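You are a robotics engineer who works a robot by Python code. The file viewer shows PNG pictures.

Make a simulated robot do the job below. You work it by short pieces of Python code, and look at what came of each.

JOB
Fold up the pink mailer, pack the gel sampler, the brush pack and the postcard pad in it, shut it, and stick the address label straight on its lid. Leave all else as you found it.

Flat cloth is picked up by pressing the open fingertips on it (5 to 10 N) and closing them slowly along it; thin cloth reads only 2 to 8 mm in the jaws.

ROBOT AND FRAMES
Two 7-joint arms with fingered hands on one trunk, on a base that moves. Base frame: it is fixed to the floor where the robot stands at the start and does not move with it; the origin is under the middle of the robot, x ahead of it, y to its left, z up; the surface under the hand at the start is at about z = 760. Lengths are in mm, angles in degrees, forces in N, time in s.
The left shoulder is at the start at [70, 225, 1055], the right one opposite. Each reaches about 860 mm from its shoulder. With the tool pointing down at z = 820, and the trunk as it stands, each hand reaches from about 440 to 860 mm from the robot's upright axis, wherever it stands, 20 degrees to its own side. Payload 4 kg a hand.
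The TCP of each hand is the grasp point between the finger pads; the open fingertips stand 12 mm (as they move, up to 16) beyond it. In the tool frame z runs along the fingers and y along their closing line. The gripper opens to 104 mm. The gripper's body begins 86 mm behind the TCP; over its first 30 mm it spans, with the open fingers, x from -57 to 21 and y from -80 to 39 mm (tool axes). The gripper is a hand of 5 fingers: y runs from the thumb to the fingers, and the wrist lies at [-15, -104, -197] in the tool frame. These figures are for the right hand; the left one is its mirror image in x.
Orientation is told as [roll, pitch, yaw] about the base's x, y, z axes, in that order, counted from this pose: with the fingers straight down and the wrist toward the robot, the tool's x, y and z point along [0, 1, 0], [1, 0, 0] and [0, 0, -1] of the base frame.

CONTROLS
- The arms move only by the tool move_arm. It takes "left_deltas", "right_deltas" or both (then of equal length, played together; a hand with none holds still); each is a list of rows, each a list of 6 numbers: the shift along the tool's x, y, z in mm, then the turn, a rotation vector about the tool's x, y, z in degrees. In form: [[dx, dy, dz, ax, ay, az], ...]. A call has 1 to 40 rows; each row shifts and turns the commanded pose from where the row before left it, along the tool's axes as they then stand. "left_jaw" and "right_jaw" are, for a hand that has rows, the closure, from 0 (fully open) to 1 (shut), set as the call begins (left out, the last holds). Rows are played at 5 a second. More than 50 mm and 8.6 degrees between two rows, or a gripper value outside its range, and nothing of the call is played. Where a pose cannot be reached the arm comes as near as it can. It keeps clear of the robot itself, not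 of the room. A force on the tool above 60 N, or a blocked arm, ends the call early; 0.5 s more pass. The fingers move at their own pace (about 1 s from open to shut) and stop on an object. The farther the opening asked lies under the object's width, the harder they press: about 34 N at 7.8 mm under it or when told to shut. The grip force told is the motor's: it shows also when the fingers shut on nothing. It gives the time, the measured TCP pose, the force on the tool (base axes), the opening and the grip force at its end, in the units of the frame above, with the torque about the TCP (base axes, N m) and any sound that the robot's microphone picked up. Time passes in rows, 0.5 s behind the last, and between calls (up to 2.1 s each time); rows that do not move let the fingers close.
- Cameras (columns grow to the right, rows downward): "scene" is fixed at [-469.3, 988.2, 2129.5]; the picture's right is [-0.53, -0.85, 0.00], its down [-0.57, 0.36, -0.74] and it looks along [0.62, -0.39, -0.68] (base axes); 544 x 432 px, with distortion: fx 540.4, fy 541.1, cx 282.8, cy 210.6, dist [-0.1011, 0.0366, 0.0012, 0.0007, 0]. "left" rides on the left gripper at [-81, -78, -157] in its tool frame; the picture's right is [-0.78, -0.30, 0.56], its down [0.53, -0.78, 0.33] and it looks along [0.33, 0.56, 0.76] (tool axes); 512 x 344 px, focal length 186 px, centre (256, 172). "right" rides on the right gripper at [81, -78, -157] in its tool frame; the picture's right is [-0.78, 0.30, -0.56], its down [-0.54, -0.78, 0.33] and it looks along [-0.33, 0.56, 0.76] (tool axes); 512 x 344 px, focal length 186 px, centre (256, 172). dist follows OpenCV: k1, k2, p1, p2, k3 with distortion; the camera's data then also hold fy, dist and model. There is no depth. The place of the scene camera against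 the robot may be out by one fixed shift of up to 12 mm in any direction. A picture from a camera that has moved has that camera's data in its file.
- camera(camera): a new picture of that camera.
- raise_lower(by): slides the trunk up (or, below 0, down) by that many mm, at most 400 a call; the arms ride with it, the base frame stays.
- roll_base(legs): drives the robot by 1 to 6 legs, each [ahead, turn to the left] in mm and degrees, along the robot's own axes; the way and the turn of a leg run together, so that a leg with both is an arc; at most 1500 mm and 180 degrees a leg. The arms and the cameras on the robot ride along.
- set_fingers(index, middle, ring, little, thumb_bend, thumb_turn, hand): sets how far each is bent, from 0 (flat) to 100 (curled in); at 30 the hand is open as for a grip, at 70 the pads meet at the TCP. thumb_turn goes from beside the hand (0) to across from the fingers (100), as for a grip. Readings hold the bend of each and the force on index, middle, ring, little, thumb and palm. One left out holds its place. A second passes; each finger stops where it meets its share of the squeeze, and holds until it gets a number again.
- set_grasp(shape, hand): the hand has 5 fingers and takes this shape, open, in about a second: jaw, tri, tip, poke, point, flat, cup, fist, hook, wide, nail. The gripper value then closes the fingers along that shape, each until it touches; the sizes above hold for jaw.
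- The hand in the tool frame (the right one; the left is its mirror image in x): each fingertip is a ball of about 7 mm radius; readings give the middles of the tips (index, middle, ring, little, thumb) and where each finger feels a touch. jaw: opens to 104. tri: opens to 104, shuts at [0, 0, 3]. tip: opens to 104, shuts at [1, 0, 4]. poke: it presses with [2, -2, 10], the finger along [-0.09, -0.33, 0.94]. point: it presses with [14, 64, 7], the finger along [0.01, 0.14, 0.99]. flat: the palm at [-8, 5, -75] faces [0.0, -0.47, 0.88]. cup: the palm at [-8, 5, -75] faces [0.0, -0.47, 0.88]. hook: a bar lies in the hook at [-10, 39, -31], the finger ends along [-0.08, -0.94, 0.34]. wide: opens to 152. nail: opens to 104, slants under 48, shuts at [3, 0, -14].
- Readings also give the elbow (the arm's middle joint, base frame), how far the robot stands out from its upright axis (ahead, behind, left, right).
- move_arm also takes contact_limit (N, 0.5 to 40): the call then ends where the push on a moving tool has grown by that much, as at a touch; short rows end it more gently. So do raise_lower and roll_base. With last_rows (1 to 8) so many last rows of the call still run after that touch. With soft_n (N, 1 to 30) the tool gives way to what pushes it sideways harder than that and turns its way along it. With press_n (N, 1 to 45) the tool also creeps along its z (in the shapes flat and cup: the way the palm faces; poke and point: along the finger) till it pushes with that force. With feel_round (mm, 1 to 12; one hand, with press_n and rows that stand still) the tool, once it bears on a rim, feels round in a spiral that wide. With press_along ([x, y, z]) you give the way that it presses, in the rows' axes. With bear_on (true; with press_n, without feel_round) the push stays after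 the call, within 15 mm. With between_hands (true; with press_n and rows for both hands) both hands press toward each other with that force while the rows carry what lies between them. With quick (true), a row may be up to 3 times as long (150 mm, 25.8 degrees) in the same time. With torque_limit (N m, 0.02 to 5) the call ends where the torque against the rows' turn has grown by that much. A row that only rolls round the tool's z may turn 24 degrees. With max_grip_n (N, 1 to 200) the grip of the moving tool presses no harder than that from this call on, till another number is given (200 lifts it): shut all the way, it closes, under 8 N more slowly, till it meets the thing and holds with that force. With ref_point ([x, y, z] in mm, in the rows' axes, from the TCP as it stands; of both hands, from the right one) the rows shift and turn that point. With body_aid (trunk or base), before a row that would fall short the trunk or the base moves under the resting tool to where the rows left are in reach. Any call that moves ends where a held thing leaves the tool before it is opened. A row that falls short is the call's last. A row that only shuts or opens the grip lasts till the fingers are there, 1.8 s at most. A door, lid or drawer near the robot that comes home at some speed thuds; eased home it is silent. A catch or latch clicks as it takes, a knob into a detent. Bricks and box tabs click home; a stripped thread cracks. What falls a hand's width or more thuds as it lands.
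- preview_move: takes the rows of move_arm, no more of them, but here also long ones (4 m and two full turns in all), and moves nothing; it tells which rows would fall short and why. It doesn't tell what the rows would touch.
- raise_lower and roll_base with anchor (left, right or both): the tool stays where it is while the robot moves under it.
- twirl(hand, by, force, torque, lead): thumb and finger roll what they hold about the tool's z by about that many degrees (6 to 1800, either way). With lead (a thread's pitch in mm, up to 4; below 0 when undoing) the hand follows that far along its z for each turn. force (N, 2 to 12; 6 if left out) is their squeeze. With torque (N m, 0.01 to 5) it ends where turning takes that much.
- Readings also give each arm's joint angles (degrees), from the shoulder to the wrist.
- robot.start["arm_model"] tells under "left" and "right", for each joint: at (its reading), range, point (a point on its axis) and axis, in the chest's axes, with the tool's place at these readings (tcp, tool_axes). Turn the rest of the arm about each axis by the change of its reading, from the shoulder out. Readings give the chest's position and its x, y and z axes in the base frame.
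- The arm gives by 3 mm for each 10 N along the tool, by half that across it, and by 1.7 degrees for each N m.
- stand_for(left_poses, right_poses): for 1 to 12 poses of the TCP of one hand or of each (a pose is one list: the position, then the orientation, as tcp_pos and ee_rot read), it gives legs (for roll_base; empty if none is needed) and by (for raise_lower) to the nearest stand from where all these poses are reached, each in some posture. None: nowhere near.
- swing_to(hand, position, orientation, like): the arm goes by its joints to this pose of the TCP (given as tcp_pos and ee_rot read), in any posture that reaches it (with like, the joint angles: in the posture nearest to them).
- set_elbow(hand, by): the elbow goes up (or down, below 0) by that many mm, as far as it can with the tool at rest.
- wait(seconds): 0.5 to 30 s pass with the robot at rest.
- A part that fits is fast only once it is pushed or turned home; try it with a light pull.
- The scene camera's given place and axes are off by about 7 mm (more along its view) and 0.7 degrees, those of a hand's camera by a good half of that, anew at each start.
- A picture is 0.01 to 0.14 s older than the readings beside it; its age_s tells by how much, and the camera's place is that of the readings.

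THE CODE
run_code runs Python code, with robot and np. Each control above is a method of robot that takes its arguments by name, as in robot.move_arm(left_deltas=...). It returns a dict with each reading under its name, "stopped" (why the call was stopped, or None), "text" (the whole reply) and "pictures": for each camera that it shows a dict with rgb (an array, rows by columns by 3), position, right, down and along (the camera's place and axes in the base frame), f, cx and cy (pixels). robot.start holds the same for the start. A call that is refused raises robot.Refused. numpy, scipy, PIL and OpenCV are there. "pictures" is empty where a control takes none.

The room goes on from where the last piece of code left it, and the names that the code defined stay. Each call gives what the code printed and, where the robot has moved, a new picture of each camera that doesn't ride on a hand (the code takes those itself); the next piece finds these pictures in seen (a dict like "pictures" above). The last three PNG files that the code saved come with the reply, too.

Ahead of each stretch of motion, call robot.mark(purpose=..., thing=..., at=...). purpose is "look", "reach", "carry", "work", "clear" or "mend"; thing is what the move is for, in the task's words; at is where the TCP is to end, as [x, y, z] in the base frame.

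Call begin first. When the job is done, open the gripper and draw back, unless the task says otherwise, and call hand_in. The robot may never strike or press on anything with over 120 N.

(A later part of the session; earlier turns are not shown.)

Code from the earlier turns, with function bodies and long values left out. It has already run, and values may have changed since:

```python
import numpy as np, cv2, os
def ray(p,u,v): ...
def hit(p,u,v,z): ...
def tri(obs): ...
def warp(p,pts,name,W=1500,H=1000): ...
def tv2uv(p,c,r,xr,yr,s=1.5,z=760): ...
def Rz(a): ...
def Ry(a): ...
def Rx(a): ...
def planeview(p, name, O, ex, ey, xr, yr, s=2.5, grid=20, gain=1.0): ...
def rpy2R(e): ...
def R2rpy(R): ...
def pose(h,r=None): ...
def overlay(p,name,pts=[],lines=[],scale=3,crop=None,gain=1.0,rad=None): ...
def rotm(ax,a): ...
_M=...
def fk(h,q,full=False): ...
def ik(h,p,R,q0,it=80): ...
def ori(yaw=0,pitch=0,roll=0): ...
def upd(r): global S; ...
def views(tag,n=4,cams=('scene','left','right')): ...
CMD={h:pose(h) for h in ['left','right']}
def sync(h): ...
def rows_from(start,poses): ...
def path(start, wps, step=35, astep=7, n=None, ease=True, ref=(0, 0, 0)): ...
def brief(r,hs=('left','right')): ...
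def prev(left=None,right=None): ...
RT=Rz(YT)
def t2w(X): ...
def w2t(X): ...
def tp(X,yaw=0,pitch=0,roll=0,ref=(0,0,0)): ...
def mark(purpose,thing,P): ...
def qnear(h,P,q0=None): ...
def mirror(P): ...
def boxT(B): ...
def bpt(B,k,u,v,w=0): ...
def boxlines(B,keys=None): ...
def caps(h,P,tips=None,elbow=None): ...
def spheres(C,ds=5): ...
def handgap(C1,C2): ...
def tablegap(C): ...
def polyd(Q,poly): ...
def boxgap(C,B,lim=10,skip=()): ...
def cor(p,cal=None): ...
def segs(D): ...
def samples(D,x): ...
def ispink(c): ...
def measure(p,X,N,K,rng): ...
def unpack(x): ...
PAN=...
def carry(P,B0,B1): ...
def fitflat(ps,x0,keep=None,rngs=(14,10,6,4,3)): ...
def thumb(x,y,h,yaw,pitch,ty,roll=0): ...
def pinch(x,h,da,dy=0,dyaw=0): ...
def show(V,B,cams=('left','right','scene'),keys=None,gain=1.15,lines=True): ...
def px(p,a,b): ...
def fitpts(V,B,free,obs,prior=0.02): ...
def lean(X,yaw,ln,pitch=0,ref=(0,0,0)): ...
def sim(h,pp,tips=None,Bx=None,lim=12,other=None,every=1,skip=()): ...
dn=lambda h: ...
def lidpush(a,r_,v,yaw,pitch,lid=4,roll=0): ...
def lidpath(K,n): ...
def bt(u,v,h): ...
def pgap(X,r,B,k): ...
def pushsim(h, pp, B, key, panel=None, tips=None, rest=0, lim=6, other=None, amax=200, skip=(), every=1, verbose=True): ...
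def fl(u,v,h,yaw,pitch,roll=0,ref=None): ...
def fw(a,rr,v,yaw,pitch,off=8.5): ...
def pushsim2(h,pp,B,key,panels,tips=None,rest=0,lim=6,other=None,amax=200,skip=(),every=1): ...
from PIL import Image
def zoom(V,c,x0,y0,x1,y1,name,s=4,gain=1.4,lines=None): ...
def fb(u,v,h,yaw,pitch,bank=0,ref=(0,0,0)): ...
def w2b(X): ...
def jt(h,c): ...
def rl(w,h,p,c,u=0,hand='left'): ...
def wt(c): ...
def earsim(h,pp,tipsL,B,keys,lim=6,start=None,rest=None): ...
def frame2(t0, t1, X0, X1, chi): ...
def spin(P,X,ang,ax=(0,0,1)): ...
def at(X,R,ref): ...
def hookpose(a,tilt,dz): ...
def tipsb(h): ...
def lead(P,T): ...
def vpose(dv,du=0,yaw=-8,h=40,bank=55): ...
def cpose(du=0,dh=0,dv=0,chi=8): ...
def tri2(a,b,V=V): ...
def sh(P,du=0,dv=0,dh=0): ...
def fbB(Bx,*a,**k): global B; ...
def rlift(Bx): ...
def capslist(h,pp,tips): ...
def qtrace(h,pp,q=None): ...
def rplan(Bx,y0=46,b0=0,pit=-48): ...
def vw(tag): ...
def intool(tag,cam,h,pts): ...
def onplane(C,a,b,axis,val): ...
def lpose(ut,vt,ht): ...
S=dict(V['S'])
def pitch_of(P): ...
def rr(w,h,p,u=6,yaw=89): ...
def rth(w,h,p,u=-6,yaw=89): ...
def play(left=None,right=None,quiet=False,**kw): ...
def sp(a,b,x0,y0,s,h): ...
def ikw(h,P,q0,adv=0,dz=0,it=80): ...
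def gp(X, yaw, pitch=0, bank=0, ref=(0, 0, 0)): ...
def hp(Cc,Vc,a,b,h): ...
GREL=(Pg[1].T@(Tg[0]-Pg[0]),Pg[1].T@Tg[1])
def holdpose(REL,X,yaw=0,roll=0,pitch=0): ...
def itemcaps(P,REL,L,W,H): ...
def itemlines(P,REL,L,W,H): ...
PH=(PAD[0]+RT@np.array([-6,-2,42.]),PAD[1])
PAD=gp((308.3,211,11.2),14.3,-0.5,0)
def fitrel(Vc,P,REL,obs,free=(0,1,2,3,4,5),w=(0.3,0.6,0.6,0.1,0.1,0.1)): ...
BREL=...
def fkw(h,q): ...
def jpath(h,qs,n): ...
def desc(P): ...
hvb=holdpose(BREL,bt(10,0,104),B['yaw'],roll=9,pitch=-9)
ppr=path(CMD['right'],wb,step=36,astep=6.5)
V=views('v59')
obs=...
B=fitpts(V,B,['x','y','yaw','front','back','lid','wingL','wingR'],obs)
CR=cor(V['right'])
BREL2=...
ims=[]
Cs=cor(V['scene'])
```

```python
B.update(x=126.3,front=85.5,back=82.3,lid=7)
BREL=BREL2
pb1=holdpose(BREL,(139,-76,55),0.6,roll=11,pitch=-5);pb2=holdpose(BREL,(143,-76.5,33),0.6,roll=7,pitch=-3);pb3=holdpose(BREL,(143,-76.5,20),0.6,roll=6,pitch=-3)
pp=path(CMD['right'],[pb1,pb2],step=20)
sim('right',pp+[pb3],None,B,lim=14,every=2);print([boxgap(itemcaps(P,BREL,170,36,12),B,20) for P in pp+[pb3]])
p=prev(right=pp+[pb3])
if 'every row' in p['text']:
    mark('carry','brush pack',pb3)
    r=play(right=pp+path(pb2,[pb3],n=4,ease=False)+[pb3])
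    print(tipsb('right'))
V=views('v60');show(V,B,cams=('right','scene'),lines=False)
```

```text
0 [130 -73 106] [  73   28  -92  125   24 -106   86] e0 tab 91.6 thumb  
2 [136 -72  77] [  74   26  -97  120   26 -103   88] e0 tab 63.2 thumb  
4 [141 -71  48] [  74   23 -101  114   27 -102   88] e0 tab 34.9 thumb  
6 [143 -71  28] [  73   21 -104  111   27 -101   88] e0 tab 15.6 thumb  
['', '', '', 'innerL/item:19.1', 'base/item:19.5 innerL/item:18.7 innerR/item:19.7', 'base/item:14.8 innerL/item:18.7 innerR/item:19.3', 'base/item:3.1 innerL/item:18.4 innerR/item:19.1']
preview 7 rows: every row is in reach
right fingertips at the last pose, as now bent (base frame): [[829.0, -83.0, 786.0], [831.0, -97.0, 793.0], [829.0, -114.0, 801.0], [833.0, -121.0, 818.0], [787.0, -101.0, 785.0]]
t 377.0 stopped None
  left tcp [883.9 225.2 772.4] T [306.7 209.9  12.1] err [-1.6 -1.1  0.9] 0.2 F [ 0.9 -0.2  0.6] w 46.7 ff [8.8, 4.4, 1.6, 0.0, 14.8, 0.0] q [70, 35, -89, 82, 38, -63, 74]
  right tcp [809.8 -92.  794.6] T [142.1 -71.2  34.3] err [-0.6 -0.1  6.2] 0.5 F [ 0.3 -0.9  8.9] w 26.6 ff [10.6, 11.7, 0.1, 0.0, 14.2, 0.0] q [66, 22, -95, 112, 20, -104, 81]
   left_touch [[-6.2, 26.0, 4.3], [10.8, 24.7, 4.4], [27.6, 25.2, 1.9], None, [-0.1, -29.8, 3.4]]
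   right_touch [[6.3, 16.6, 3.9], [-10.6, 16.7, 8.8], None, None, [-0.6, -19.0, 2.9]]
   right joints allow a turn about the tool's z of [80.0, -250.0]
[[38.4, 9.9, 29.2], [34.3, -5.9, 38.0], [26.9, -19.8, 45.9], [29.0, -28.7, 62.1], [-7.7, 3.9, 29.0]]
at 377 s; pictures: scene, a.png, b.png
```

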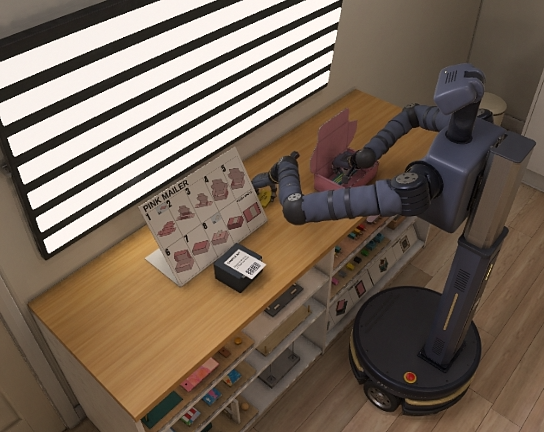

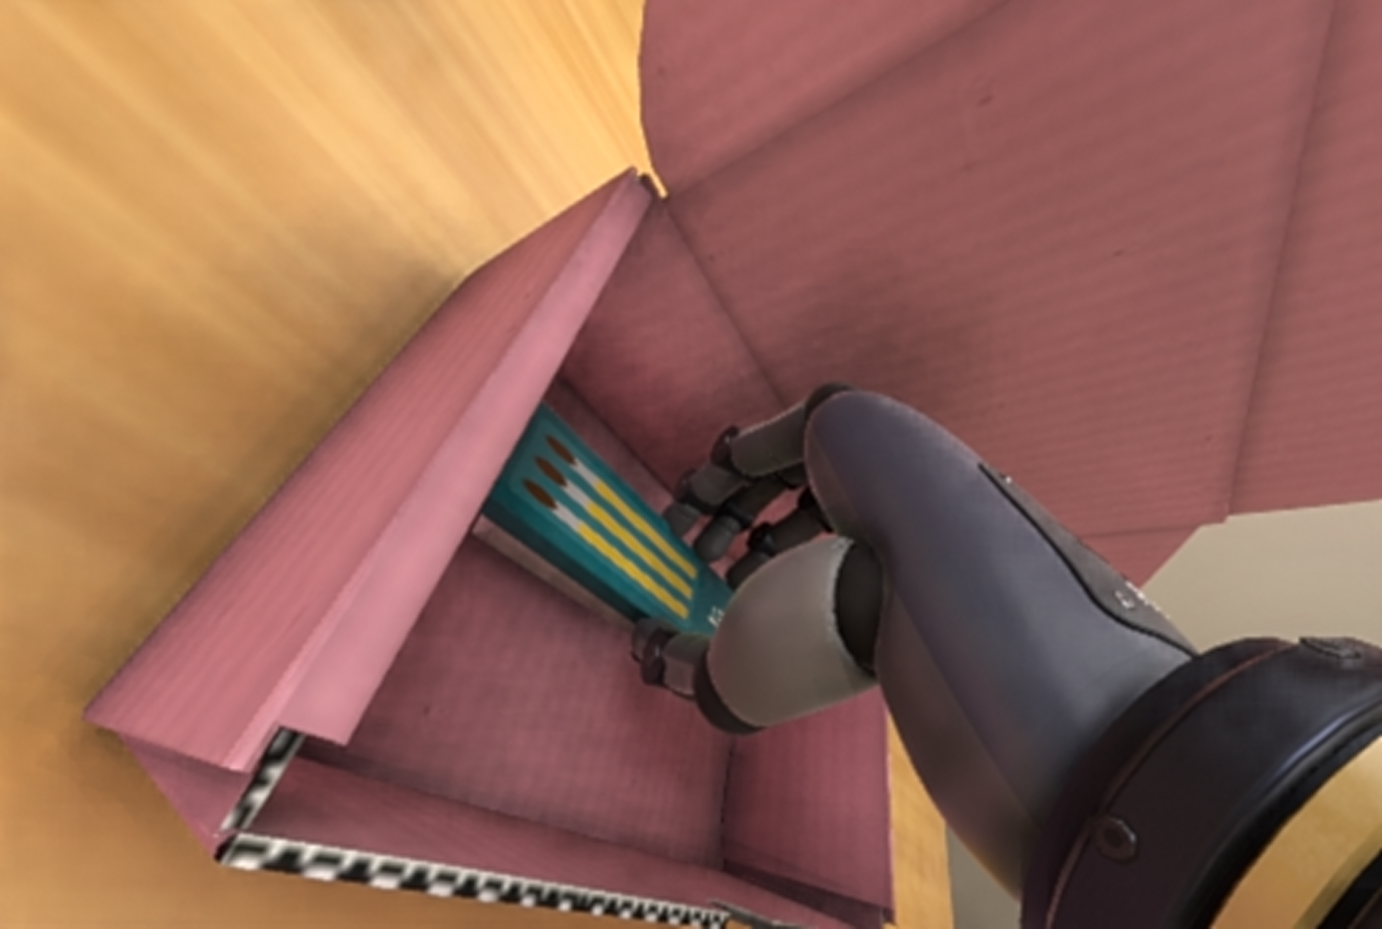

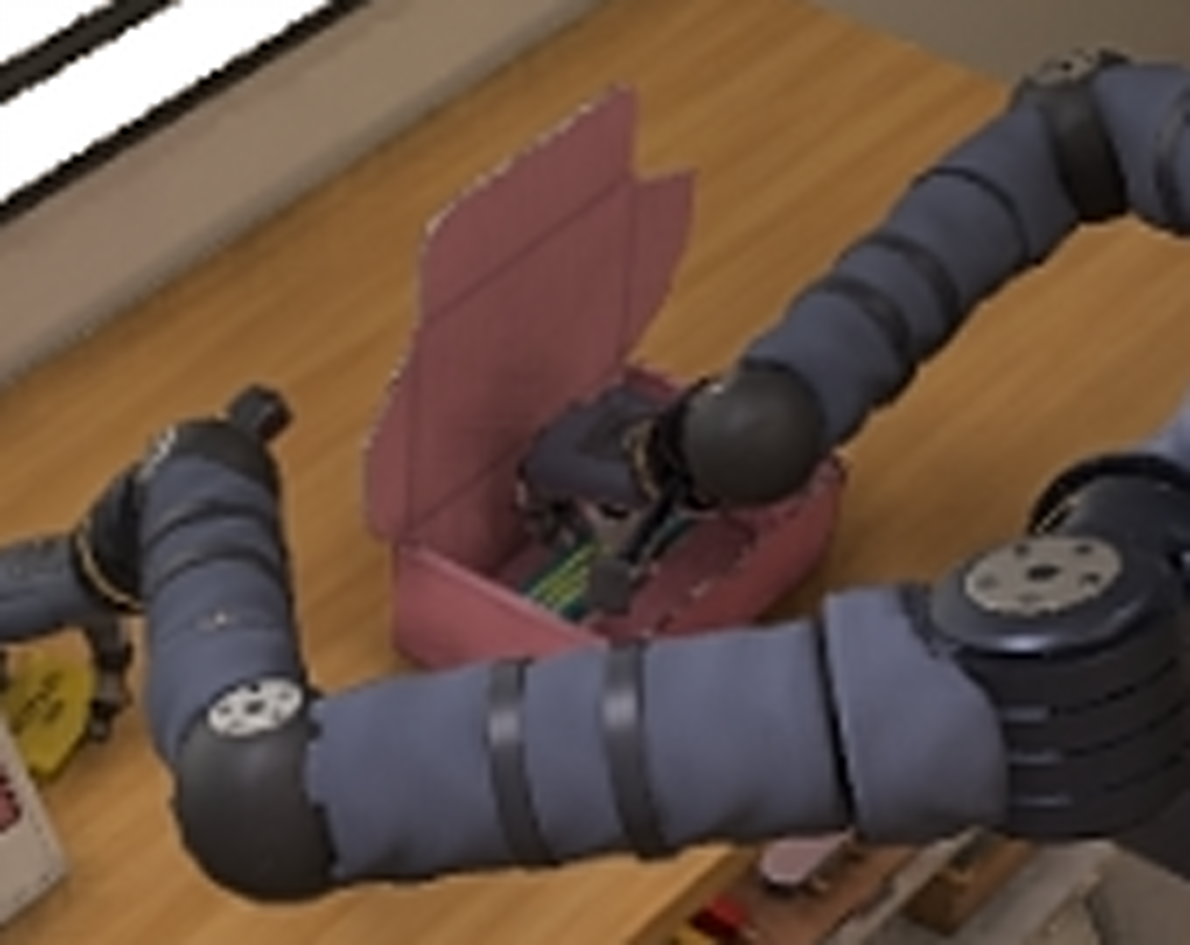

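```python
def lidframe(Bx):
    T=boxT(Bx);R,t=T['lid'];H=t+R@np.array([141.4,0,0.]);return H,R[:,0],R[:,2],R[:,1]   # hinge, along lid, inner normal, +v
def wingpt(Bx,side,a,r):
    T=boxT(Bx);k='wingL' if side>0 else 'wingR';R,t=T[k];return t+R@np.array([141.4+a,side*(102+r),-1.])
def shake(side,psi,beta=0,gam=0,Bx=None):
    # side -1: right hand, +1: left; psi: fingers turned inward from straight ahead; beta: wrist raised; gam: little finger swung outward
    Bx=Bx or B;s,c=np.sin(np.radians(psi)),np.cos(np.radians(psi))
    z=np.array([c,-side*s,0]);y=np.array([s,side*c,0]);R=np.c_[np.cross(y,z),y,z]
    return RT@Rz(Bx['yaw'])@Ry(beta)@Rx(side*gam)@R
PIN={'right':np.array([3,0,3.]),'left':np.array([-3,0,3.])}
def wingpose(h,th,phi,psi,beta=0,gam=0,a=94,r=50,Bx=None):
    side=1 if h=='left' else -1;Bx=dict(Bx or B);Bx['wingL']=Bx['wingR']=th;Bx['lid']=phi+90-Bx['back']
    R=shake(side,psi,beta,gam,Bx);return (wingpt(Bx,side,a,r)-R@PIN[h],R),Bx
rng=np.random.default_rng(0)
def allik(h,P,n=24):
    rg=_M[h]['rg'];out=[]
    for i in range(n):
        q0=rng.uniform(rg[:,0]*0.8,rg[:,1]*0.8);q0[:4]=[30,40,-45,110]
        q,e,el=ikw(h,P,q0)
        if e<1 and not any(np.abs(q[4:]-o[0][4:]).max()<60 for o in out): out.append((q,el))
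    return out
for h in ('right','left'):
    for th,phi,psi,be in ((0,0,70,10),(50,0,45,10),(98,0,24,10),(96,45,24,0)):
        P,Bx=wingpose(h,th,phi,psi,be);print(h,th,phi,np.round(w2b(P[0])),[(np.round(q).astype(int).tolist(),np.round(w2t(el)).astype(int).tolist()) for q,el in allik(h,P)])
```

```text
right 0 0 [  78. -155.  164.] [([31, 74, -58, 108, 69, 11, 94], [-208, -531, 288]), ([-1, 48, -5, 108, -86, 23, -131], [-257, -461, 150])]
right 50 0 [  38. -137.  164.] [([-14, 22, 3, 131, 15, -35, 100], [-328, -346, 73]), ([20, 72, -56, 131, 146, 48, 10], [-220, -526, 266]), ([-11, 3, 13, 131, -149, 43, -110], [-320, -241, 47]), ([56, 74, -96, 131, -37, -55, -159], [-183, -530, 313])]
right 98 0 [ 26. -97. 164.] [([-15, 2, -14, 135, -38, -47, 119], [-339, -228, 50]), ([72, 49, -116, 135, -23, -104, -161], [-56, -453, 294]), ([-5, 26, -29, 135, 137, 65, -36], [-282, -356, 73])]
right 96 45 [-26. -99. 101.] [([-12, 37, -42, 125, 107, 65, 0], [-316, -405, 104]), ([22, 50, -83, 125, -62, -92, -169], [-184, -458, 165]), ([-33, -21, 2, 125, 24, 0, 50], [-425, -102, 104]), ([-31, 1, -11, 125, -84, -23, 168], [-426, -221, 80]), ([-33, -21, 2, 125, -140, 0, -147], [-425, -101, 104])]
left 0 0 [ 78. 155. 164.] [([5, 19, -15, 116, 38, -35, 80], [-233, 332, 63]), ([77, 52, -113, 116, -42, -40, -145], [-72, 482, 317]), ([4, 14, -12, 116, -139, 38, -107], [-238, 308, 55]), ([62, 54, -95, 116, 143, 34, 23], [-99, 489, 275])]
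left 50 0 [ 38. 137. 164.] [([10, 26, -46, 128, 146, 60, -33], [-213, 365, 79]), ([81, 33, -123, 128, -20, -92, -154], [-1, 400, 320]), ([-7, 3, -25, 128, -25, -44, 112], [-302, 237, 44])]
left 98 0 [ 26.  97. 164.] [([2, -2, -48, 119, 114, 72, -40], [-256, 206, 45]), ([100, -8, -137, 119, 32, -114, -120], [43, 178, 418]), ([106, -14, -142, 119, -140, 109, 68], [29, 142, 447]), ([-1, -4, -46, 119, -67, -68, 138], [-272, 192, 46])]
left 96 45 [-26.  99. 101.] [([-16, -2, -44, 110, 84, 54, -12], [-357, 206, 53]), ([-7, 6, -53, 110, -87, -67, 168], [-309, 249, 45])]
at 377 s; pictures: none, as the robot has not moved
```

```python
import inspect
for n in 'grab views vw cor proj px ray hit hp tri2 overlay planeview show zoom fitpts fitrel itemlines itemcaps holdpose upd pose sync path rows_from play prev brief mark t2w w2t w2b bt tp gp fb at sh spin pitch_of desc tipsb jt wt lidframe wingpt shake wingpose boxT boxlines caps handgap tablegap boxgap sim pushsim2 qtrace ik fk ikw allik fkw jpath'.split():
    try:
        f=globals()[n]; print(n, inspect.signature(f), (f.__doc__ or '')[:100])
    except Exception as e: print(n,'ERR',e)
print(B); print(S.keys()); print(brief() if False else '')
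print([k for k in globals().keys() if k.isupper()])
```

```text
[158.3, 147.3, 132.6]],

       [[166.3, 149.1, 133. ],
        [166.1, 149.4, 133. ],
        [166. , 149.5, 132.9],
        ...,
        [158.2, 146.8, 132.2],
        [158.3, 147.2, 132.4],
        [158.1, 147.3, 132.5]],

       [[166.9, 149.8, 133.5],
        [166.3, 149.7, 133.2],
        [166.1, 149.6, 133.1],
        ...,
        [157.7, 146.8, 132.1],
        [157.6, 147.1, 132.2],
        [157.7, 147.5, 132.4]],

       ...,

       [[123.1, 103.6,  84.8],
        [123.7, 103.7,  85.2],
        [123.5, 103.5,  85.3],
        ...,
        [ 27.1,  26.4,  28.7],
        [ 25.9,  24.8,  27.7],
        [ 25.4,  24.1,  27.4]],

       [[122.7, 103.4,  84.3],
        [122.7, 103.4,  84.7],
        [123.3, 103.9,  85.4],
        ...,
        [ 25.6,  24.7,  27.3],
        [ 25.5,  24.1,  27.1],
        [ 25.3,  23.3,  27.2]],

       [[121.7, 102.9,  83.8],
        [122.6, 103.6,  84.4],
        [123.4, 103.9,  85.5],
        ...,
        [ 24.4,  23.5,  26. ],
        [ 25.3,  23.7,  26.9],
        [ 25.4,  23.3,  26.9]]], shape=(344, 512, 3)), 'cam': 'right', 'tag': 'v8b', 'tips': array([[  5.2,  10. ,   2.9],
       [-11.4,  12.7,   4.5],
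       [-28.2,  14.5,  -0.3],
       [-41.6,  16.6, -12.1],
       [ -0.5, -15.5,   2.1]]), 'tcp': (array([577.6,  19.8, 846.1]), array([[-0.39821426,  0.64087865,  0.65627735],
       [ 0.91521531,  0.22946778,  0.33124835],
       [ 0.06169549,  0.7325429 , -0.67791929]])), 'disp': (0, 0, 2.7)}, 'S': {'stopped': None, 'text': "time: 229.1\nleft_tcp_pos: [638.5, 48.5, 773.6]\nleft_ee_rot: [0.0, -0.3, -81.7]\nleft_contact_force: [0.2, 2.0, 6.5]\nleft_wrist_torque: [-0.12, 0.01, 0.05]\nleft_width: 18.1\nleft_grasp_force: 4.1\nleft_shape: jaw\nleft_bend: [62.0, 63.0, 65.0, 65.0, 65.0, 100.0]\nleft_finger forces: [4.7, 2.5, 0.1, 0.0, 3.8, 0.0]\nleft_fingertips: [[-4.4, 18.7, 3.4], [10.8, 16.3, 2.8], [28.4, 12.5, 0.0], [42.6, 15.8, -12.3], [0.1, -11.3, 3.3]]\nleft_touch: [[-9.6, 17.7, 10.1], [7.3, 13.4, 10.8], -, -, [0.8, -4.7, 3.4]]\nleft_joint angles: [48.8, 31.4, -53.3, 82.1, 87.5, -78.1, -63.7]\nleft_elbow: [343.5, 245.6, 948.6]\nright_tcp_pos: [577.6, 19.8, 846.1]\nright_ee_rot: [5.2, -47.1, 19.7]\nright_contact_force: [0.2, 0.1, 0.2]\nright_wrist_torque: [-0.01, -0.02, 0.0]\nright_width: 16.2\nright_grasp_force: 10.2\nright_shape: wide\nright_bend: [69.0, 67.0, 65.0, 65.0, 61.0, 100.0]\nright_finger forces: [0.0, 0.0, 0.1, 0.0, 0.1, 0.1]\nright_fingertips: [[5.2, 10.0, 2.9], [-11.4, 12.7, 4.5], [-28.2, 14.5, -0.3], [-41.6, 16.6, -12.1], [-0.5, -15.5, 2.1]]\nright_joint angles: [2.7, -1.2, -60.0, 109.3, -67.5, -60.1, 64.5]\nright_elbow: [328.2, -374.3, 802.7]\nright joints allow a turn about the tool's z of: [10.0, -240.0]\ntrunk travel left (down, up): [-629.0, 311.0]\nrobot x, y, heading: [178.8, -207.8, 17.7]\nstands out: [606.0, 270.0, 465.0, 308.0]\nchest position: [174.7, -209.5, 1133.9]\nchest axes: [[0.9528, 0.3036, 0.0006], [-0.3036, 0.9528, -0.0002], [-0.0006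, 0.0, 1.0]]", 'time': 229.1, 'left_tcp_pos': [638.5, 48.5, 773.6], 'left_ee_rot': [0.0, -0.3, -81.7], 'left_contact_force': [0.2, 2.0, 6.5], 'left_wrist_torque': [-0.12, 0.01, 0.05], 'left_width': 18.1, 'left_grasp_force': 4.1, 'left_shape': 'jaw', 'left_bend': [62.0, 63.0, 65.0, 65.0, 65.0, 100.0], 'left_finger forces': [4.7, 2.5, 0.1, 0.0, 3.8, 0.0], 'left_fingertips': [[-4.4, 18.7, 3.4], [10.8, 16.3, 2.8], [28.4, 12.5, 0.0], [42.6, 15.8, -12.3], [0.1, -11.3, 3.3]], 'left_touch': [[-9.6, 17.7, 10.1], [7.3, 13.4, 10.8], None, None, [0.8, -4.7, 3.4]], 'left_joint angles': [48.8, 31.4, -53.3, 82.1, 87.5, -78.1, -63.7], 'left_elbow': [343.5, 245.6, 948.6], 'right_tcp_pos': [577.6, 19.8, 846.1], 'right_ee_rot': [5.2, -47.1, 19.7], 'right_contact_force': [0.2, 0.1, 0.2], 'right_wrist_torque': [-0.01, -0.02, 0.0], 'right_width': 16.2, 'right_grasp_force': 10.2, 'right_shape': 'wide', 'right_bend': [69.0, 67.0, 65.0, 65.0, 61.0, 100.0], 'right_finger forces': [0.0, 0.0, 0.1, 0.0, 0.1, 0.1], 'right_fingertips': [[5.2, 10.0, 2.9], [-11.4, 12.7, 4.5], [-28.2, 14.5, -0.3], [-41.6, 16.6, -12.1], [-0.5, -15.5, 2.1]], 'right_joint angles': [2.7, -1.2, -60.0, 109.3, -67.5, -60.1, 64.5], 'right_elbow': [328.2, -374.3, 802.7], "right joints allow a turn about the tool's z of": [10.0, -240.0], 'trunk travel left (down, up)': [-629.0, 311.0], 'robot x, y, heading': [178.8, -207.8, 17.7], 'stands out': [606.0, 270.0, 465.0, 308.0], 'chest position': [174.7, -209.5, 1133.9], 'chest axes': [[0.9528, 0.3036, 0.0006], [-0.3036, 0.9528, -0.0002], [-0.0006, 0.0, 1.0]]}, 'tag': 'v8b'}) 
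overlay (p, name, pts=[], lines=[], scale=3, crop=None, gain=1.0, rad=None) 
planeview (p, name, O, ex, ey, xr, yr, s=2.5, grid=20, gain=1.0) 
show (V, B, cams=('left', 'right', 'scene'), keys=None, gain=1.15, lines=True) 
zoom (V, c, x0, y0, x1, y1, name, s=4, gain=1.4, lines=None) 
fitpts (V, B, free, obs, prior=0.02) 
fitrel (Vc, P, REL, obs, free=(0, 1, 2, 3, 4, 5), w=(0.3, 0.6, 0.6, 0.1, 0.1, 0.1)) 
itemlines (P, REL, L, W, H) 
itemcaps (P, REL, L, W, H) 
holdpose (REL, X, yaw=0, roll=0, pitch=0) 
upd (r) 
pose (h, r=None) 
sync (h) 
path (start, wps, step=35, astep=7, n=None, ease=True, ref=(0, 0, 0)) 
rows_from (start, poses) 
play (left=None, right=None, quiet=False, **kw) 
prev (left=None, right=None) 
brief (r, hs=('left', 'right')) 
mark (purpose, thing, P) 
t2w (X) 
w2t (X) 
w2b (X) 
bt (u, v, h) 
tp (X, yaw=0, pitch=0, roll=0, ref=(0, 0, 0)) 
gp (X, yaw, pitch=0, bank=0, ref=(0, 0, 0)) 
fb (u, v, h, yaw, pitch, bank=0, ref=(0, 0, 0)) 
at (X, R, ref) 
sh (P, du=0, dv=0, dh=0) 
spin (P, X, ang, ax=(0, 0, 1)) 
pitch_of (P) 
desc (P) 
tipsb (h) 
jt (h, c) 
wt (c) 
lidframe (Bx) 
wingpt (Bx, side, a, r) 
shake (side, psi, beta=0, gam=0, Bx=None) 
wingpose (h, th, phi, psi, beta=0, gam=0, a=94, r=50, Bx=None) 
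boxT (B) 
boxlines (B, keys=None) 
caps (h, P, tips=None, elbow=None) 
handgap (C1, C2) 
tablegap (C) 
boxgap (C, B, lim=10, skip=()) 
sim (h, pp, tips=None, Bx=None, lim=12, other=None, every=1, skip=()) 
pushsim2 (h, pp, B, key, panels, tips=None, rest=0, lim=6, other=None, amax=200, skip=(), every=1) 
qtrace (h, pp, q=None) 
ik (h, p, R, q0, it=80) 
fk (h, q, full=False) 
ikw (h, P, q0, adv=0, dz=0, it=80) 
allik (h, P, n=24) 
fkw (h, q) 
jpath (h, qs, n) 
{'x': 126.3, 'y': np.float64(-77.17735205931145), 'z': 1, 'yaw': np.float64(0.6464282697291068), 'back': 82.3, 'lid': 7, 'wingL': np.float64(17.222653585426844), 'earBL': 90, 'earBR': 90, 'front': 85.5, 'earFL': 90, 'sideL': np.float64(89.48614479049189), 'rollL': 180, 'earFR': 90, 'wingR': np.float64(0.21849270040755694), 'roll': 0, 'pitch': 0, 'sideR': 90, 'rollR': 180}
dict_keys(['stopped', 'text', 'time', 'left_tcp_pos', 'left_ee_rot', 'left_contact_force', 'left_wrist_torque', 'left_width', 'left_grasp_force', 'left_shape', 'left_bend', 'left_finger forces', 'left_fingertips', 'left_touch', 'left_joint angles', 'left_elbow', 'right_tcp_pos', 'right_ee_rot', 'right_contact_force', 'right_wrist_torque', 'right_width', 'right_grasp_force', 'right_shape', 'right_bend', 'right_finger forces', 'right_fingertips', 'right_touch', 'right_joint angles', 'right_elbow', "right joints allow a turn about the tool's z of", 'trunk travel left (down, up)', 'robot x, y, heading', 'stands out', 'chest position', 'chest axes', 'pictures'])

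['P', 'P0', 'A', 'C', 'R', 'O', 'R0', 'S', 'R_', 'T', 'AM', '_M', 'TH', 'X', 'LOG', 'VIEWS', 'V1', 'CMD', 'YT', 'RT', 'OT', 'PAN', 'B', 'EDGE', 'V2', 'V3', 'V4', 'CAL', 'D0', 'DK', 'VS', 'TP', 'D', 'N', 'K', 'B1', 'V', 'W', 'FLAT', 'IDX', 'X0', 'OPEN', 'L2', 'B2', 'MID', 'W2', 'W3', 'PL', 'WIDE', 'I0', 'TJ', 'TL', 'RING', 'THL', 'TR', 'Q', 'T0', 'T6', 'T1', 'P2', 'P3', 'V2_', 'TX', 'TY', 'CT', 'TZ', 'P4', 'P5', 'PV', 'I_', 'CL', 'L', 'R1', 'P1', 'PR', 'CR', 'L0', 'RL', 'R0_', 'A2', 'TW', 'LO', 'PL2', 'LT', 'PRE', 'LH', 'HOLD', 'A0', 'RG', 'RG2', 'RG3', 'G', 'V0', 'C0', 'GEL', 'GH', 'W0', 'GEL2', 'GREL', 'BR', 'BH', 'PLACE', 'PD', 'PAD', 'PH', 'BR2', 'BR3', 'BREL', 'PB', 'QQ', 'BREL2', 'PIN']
at 377 s; pictures: none, as the robot has not moved
```

```python
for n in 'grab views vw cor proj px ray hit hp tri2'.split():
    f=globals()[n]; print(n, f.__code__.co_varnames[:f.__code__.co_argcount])
np.set_printoptions(precision=1,suppress=True)
print('GREL',GREL); print('BREL',BREL); print('BREL2',BREL2); print('PAD',PAD); print('PH',PH); print('PIN',PIN)
print('PAN',{k:(type(v).__name__) for k,v in PAN.items()})
print(S['text'])
V=views('v61',3,('left','right','scene'))
show(V,B,lines=False)
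```

```text
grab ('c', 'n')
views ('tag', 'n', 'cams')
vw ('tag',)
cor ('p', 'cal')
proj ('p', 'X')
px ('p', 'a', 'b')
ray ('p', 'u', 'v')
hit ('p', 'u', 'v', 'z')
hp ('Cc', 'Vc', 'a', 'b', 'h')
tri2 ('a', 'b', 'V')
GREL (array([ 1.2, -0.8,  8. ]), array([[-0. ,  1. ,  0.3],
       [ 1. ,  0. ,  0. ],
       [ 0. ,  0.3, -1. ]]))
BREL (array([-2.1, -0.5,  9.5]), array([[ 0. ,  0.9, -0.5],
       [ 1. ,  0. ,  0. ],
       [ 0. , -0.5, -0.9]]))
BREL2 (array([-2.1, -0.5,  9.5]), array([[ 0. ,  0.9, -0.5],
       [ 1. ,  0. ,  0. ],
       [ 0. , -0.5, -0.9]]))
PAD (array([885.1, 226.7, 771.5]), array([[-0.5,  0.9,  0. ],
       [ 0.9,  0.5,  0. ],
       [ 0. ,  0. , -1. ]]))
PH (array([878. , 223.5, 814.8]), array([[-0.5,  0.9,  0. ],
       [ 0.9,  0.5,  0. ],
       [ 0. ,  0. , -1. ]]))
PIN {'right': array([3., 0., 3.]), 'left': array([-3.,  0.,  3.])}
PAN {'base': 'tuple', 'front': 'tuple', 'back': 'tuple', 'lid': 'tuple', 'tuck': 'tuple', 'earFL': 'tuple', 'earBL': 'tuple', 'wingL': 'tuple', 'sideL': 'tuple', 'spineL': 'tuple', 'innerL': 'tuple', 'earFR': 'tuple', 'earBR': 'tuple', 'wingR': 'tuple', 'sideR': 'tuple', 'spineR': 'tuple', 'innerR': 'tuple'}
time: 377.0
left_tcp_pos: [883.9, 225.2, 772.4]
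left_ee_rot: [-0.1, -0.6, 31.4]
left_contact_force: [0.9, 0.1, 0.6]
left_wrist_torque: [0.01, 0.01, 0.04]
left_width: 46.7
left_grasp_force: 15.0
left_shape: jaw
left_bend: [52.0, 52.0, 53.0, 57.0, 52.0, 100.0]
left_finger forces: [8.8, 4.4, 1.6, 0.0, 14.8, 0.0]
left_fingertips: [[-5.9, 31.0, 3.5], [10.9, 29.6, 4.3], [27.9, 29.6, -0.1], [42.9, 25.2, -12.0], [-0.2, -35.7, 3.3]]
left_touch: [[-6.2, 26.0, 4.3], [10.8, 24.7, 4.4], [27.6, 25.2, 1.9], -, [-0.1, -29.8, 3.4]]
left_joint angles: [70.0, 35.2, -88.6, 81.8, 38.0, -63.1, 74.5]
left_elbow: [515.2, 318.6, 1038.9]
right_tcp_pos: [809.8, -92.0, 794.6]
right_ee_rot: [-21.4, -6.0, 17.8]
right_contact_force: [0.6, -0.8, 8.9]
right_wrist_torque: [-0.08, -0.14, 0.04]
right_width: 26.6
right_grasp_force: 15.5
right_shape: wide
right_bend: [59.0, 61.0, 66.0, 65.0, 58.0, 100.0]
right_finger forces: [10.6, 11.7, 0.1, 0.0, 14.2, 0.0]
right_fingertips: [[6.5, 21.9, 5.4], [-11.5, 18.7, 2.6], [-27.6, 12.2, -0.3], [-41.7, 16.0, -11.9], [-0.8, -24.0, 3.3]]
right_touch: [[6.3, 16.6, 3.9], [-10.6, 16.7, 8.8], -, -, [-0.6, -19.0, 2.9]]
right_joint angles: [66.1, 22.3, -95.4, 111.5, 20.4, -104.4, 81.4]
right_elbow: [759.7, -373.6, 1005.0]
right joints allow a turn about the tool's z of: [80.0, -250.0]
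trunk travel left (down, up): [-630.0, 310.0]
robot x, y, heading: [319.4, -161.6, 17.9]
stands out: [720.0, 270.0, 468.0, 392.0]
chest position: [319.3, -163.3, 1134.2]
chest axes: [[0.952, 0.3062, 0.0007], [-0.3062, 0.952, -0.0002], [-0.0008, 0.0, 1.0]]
at 377 s; pictures: a.png, b.png, c.png
```

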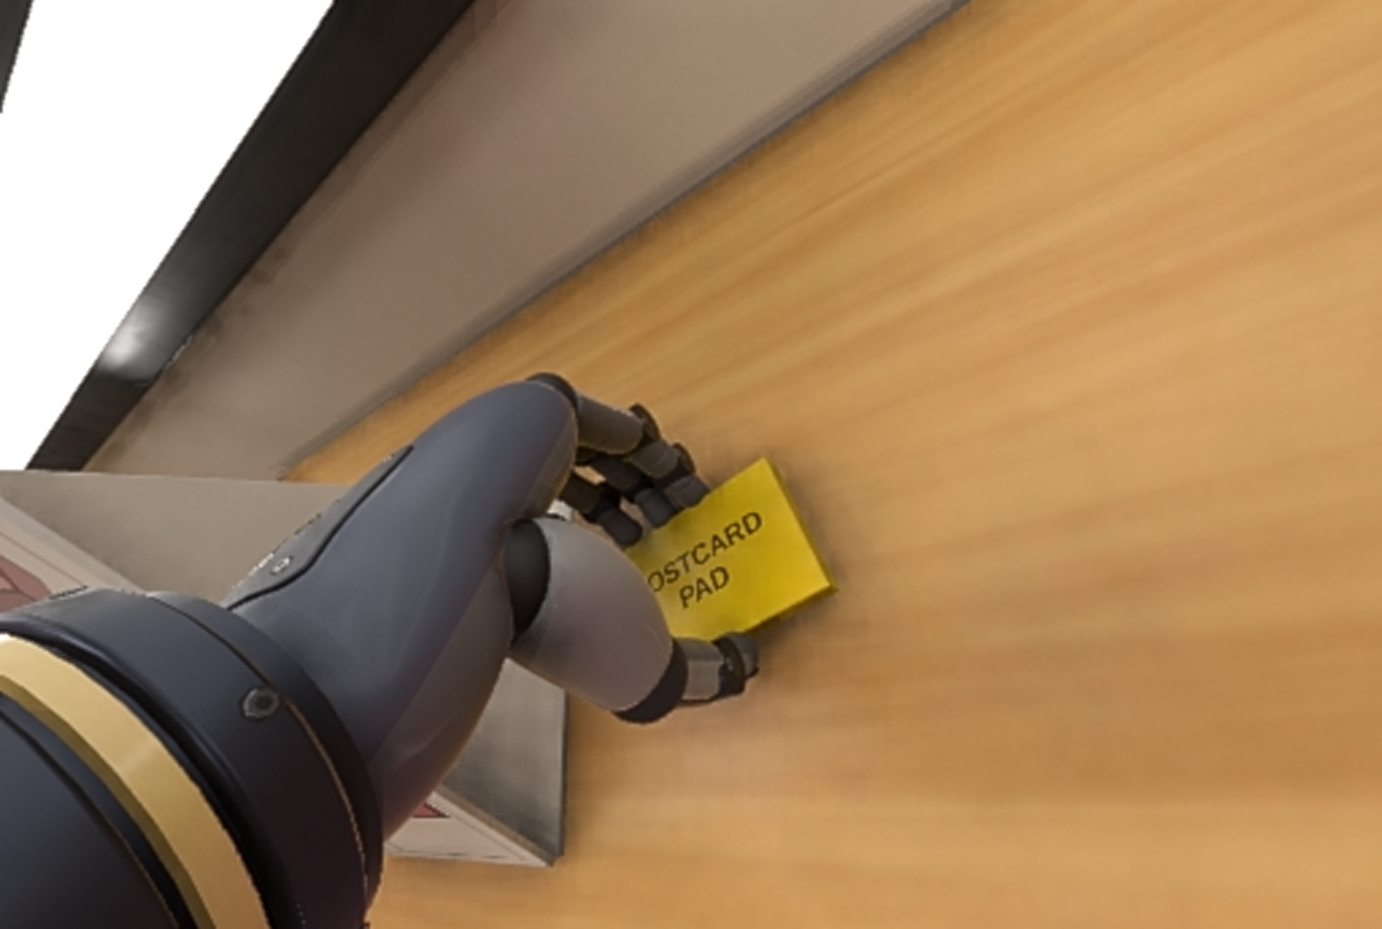

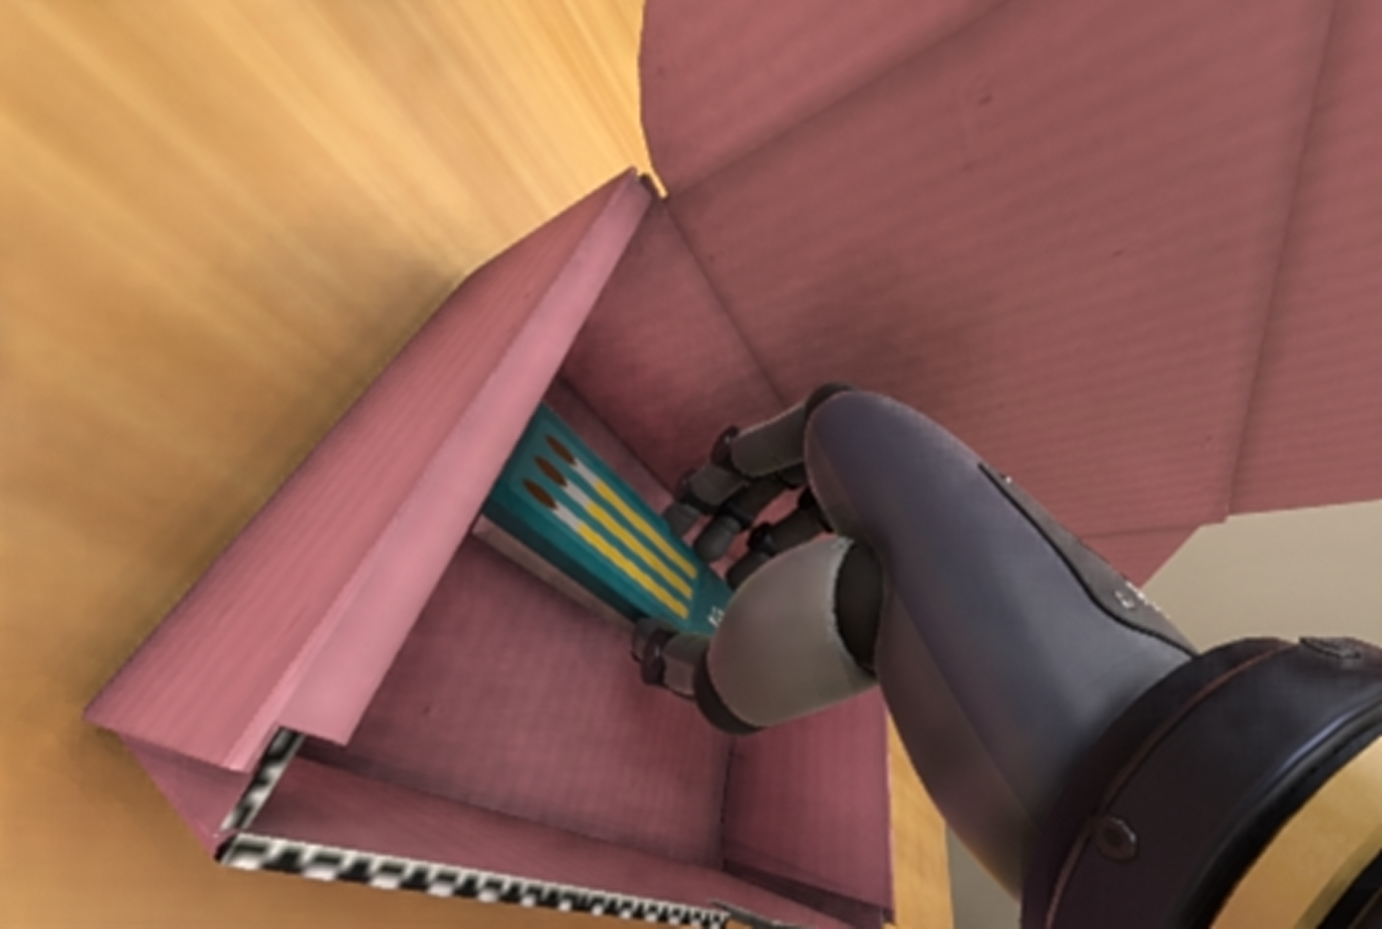

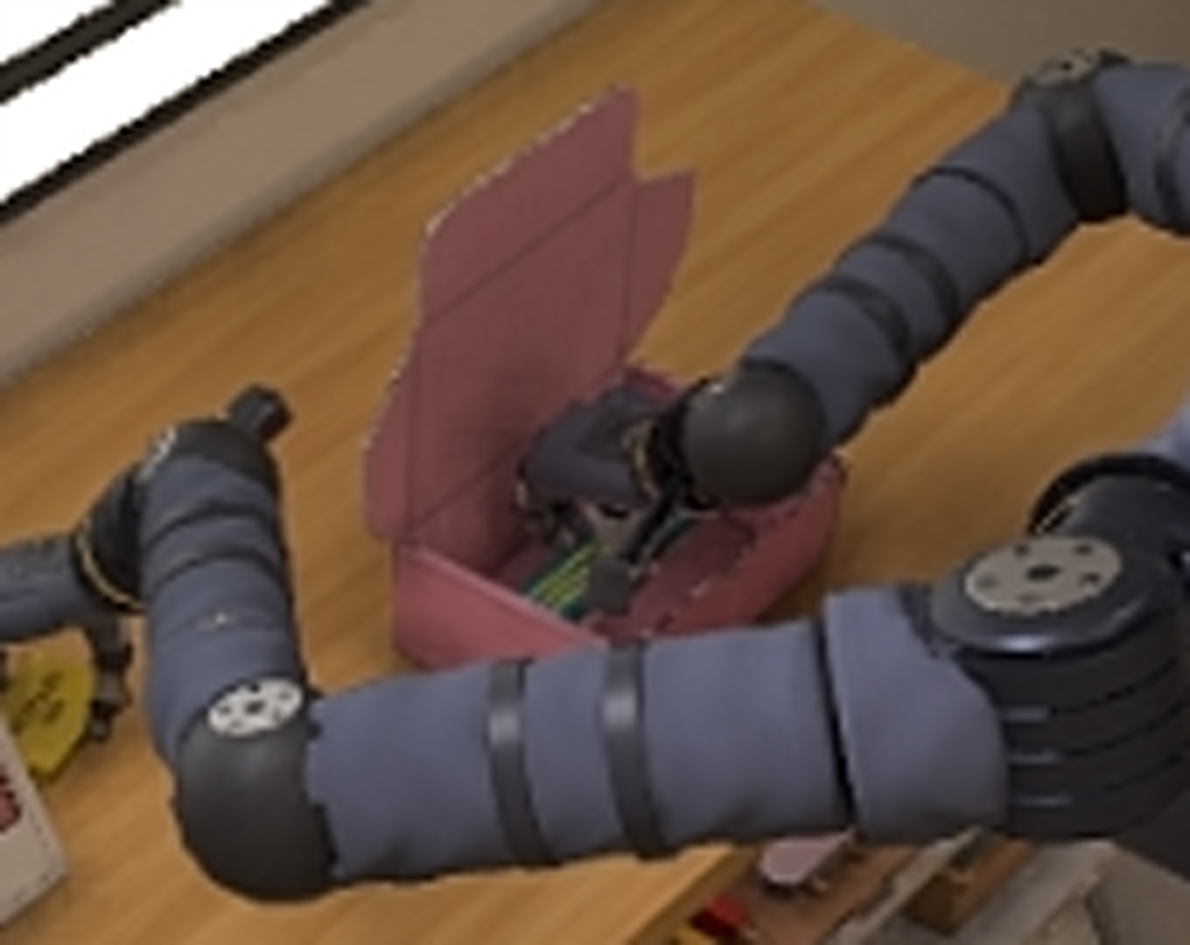

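```python
PLc=pose('left'); PRc=pose('right')
print(desc(PLc)); print(desc(PRc))
# pad frame: x along width(ahead), y along length (left), z up
def Rz(a): 
    a=np.radians(a); return np.array([[np.cos(a),-np.sin(a),0],[np.sin(a),np.cos(a),0],[0,0,1]])
Xp=t2w([306.5,212,5]); Rp=RT@Rz(14.3)
PREL=(PLc[1].T@(Xp-PLc[0]),PLc[1].T@Rp)
print(PREL)
print(desc(holdpose(PREL,[306.5,212,5],14.3)))
print(desc(holdpose(BREL,[142,-77,24],0)))
L=itemlines(PLc,PREL,84,54,10); print(type(L),len(L),np.array(L[0]).shape)
overlay(V['left'],'a.png',lines=L,scale=4,crop=(180,120,360,280))
```

```text
([307, 210, 12], 'z', [0.01, 0.0, -1.0], 'yawY 14')
([142, -71, 34], 'z', [0.1, -0.36, -0.93], 'yawY 1')
(array([2.1, 0.3, 7.1]), array([[ 0.,  1., -0.],
       [ 1., -0.,  0.],
       [ 0., -0., -1.]]))
([307, 210, 12], 'z', [0.01, 0.0, -1.0], 'yawY 14')
([142, -71, 31], 'z', [0.04, -0.46, -0.89], 'yawY 0')
<class 'list'> 2 (5, 3)
at 377 s; pictures: a.png
```

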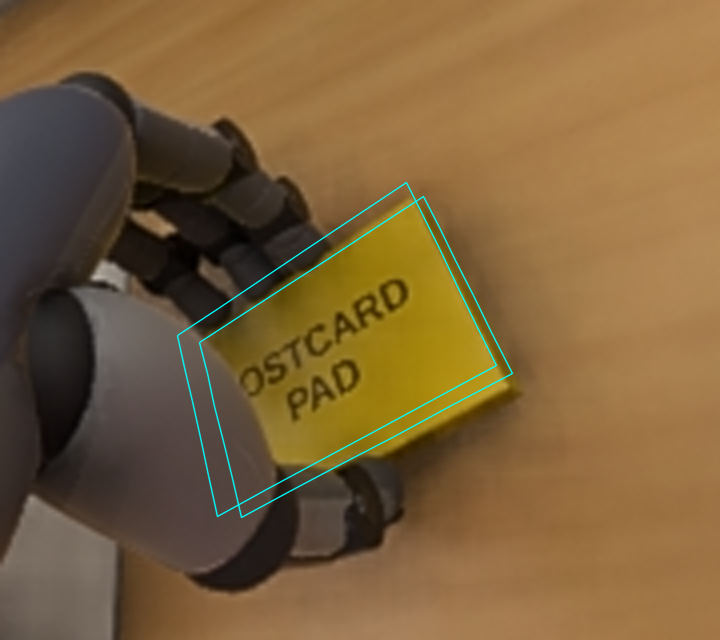

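```python
PREL=(np.array([0.,-2.5,7.1]),PREL[1])
TLn=np.array(S['left_fingertips']); TRn=np.array(S['right_fingertips'])
TLo=TLn+np.array([[0,7,0]]*4+[[0,-7,0]])
for xc,pt in ((142,0),(138,0),(138,-6),(138,6),(136,-4)):
    Pp=holdpose(PREL,[xc,-77,36],0.5,0,pt)
    print(xc,pt,desc(Pp)); print('  ',boxgap(caps('left',Pp,TLn),B,15)); print('  ',boxgap(caps('left',Pp,TLo),B,15))
print('right now',boxgap(caps('right',PRc,TRn),B,20))
TRo=TRn+np.array([[0,8,0]]*4+[[0,-8,0]])
print('right open',boxgap(caps('right',PRc,TRo),B,20))
```

```text
142 0 ([144, -77, 43], 'z', [0.01, -0.0, -1.0], 'yawY 0')
   back/f1p:9 back/f0p:11.1 back/f2p:11.2 back/f1:11.3 back/f0:13.4 back/f2:13.4 lid/f1p:8.1 lid/f2p:9.3 lid/f0p:10 lid/f1:10.4 lid/f2:11.6 lid/f0:12.3
   back/f1p:7 back/f1:8.9 back/f0p:9.3 back/f2p:9.7 back/f0:10.8 back/f2:10.8 lid/f1p:5.5 lid/f2p:6.9 lid/f0p:7.7 lid/f1:7.8 lid/f2:9.2 lid/f0:10
138 0 ([140, -77, 43], 'z', [0.01, -0.0, -1.0], 'yawY 0')
   back/f1p:12.9 back/f0p:14.9 back/f2p:14.9 lid/f1p:12.1 lid/f2p:13.3 lid/f0p:14 lid/f1:14.4
   back/f1p:10.7 back/f1:12.9 back/f0p:13 back/f2p:13.2 back/f2:14.7 back/f0:14.7 lid/f1p:9.5 lid/f2p:10.9 lid/f0p:11.7 lid/f1:11.8 lid/f2:13.2 lid/f0:14
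138 -6 ([140, -77, 43], 'z', [0.11, -0.0, -0.99], 'yawY 0')
   
   lid/f1p:14.4
138 6 ([141, -77, 43], 'z', [-0.09, -0.0, -1.0], 'yawY 0')
   back/f1p:7.8 back/f2p:9.2 back/f0p:9.7 back/f1:10.1 back/f2:11.5 back/f0:12 lid/f1p:7.9 lid/f2p:8.7 lid/f0p:9.6 lid/f1:10.2 lid/f2:11 lid/f0:11.9
   back/f1p:5.2 back/f2p:6.9 back/f0p:7.4 back/f1:7.5 back/f2:9.2 back/f0:9.7 lid/f1p:5.1 lid/f2p:6.1 lid/f0p:7.2 lid/f1:7.4 lid/f2:8.4 lid/f0:9.5 lid/f3p:14.5
136 -4 ([138, -77, 43], 'z', [0.08, -0.0, -1.0], 'yawY 0')
   
   lid/f1p:14.7
right now back/f1p:18 back/f0p:19.3 lid/f1p:18.1
right open base/thumb:20 back/f1p:14.4 back/f0p:16.2 back/f1:16.7 back/f0:18.5 lid/f1p:14.2 lid/f1:16.5 lid/f0p:17.5 lid/f0:19.8
at 377 s; pictures: none, as the robot has not moved
```

```python
r0=CMD['right']; l0=CMD['left']
print(desc(r0),desc(l0))
Ra=(PRc[0]+np.array([0,0,1.]),PRc[1])
Rb=sh(PRc,0,-6,40); Rc=sh(PRc,-6,-20,90)
pr=path(r0,[Ra],n=2)+[Ra,Ra]+path(Ra,[Rb,Rc],n=6)
La=sh(l0,0,0,25); Lb=holdpose(PREL,[290,210,88],10,0,0)
pl=path(l0,[La,Lb],n=10)
sim('right',pr,TRo,B,12); sim('left',pl,TLn,B,30)
print(prev(pl,pr))
```

```text
([143, -71, 28], 'z', [0.09, -0.36, -0.93], 'yawY 1') ([308, 211, 11], 'z', [0.01, 0.0, -1.0], 'yawY 14')
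0 [142 -71  32] [  67   22  -96  111   21 -104   82] e0 tab 18.5 thumb  
1 [142 -71  35] [  68   22  -97  112   22 -104   83] e0 tab 22 thumb  
2 [142 -71  35] [  69   22  -98  112   23 -104   84] e0 tab 22 thumb  
3 [142 -71  35] [  69   22  -99  112   23 -103   84] e0 tab 22 thumb  
4 [142 -72  44] [  71   22  -99  113   25 -104   85] e0 tab 30.3 thumb  
5 [143 -75  60] [  74   23  -99  114   28 -104   85] e0 tab 46.9 thumb  
6 [142 -78  81] [  78   23 -100  116   31 -105   86] e0 tab 67.2 thumb  
7 [140 -84 101] [  82   24 -100  119   35 -105   87] e0 tab 87.3 thumb  
8 [138 -89 116] [  86   25 -102  120   39 -104   89] e0 tab 103.1 thumb  
9 [136 -91 124] [  90   25 -104  121   42 -103   90] e0 tab 111 thumb  
0 [308 211  15] [ 69  35 -87  82  38 -64  73] e0 tab 4.1 f1  
1 [308 211  24] [ 69  36 -85  83  38 -65  72] e0 tab 12.3 f1  
2 [308 211  34] [ 69  36 -83  84  38 -67  71] e0 tab 22.5 f1  
3 [308 211  44] [ 69  36 -82  85  39 -68  70] e0 tab 32.6 f1  
4 [307 211  54] [ 69  37 -81  86  39 -69  69] e0 tab 42.6 f1  
5 [304 211  64] [ 70  38 -80  87  40 -70  68] e0 tab 52.6 f1  
6 [301 211  74] [ 70  38 -79  89  41 -70  67] e0 tab 62.5 f1  
7 [298 211  83] [ 71  39 -78  90  41 -71  66] e0 tab 72.3 f1  
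8 [294 210  91] [ 71  40 -78  92  42 -72  65] e0 tab 80.1 f1  
9 [292 210  95] [ 71  40 -78  92  42 -72  65] e0 tab 83.9 f1  
preview 10 rows: every row is in reach
left fingertips at the last pose, as now bent (base frame): [[899.0, 229.0, 853.0], [891.0, 244.0, 853.0], [884.0, 259.0, 857.0], [874.0, 269.0, 869.0], [839.0, 204.0, 853.0]]
right fingertips at the last pose, as now bent (base frame): [[828.0, -104.0, 882.0], [830.0, -119.0, 889.0], [828.0, -135.0, 898.0], [832.0, -143.0, 914.0], [787.0, -123.0, 881.0]]
{'stopped': None, 'text': 'every row is in reach\nleft fingertips at the last pose, as now bent (base frame): [[899.0, 229.0, 853.0], [891.0, 244.0, 853.0], [884.0, 259.0, 857.0], [874.0, 269.0, 869.0], [839.0, 204.0, 853.0]]\nright fingertips at the last pose, as now bent (base frame): [[828.0, -104.0, 882.0], [830.0, -119.0, 889.0], [828.0, -135.0, 898.0], [832.0, -143.0, 914.0], [787.0, -123.0, 881.0]]', 'every row is in reach': '', 'left fingertips at the last pose, as now bent (base frame)': [[899.0, 229.0, 853.0], [891.0, 244.0, 853.0], [884.0, 259.0, 857.0], [874.0, 269.0, 869.0], [839.0, 204.0, 853.0]], 'right fingertips at the last pose, as now bent (base frame)': [[828.0, -104.0, 882.0], [830.0, -119.0, 889.0], [828.0, -135.0, 898.0], [832.0, -143.0, 914.0], [787.0, -123.0, 881.0]], 'pictures': {}}
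at 377 s; pictures: scene
```

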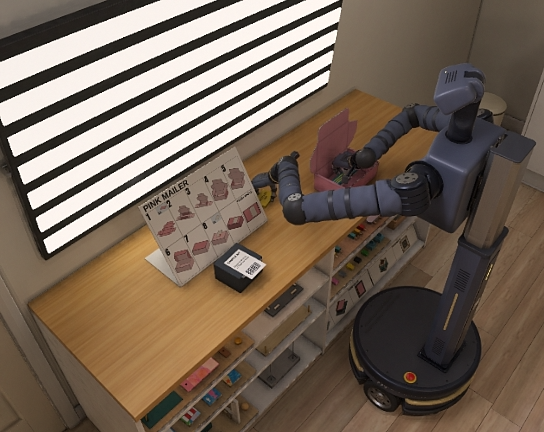

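```python
mark('clear','brush pack',pr[-1])
r=play(pl,pr,right_jaw=0.72)
V=views('v62',3,('left','right','scene'))
show(V,B,lines=False)
```

```text
t 379.6 stopped None
  left tcp [869.6 219.8 857.3] T [291.4 209.   97. ] err [-1.  -1.5  1.9] 0.4 F [-0.5 -0.4 -0.6] w 46.6 ff [9.0, 4.3, 1.3, 0.1, 14.6, 0.0] q [78, 41, -87, 92, 46, -69, 70]
  right tcp [ 809.5 -115.1  885.5] T [135.  -93.2 125.2] err [-1.3 -1.9  0.9] 0.0 F [ 0.3  0.1 -0.8] w 42.2 ff [0.1, 0.0, 0.0, 0.0, 0.1, 0.0] q [76, 27, -90, 122, 32, -112, 79]
   left_touch [[-6.4, 25.6, 3.8], [10.8, 24.7, 4.4], [28.0, 24.9, 3.3], None, [0.0, -29.3, 3.6]]
   left joints allow a turn about the tool's z of [120.0, -120.0]
   right joints allow a turn about the tool's z of [80.0, -250.0]
at 380 s; pictures: scene, a.png, b.png, c.png
```

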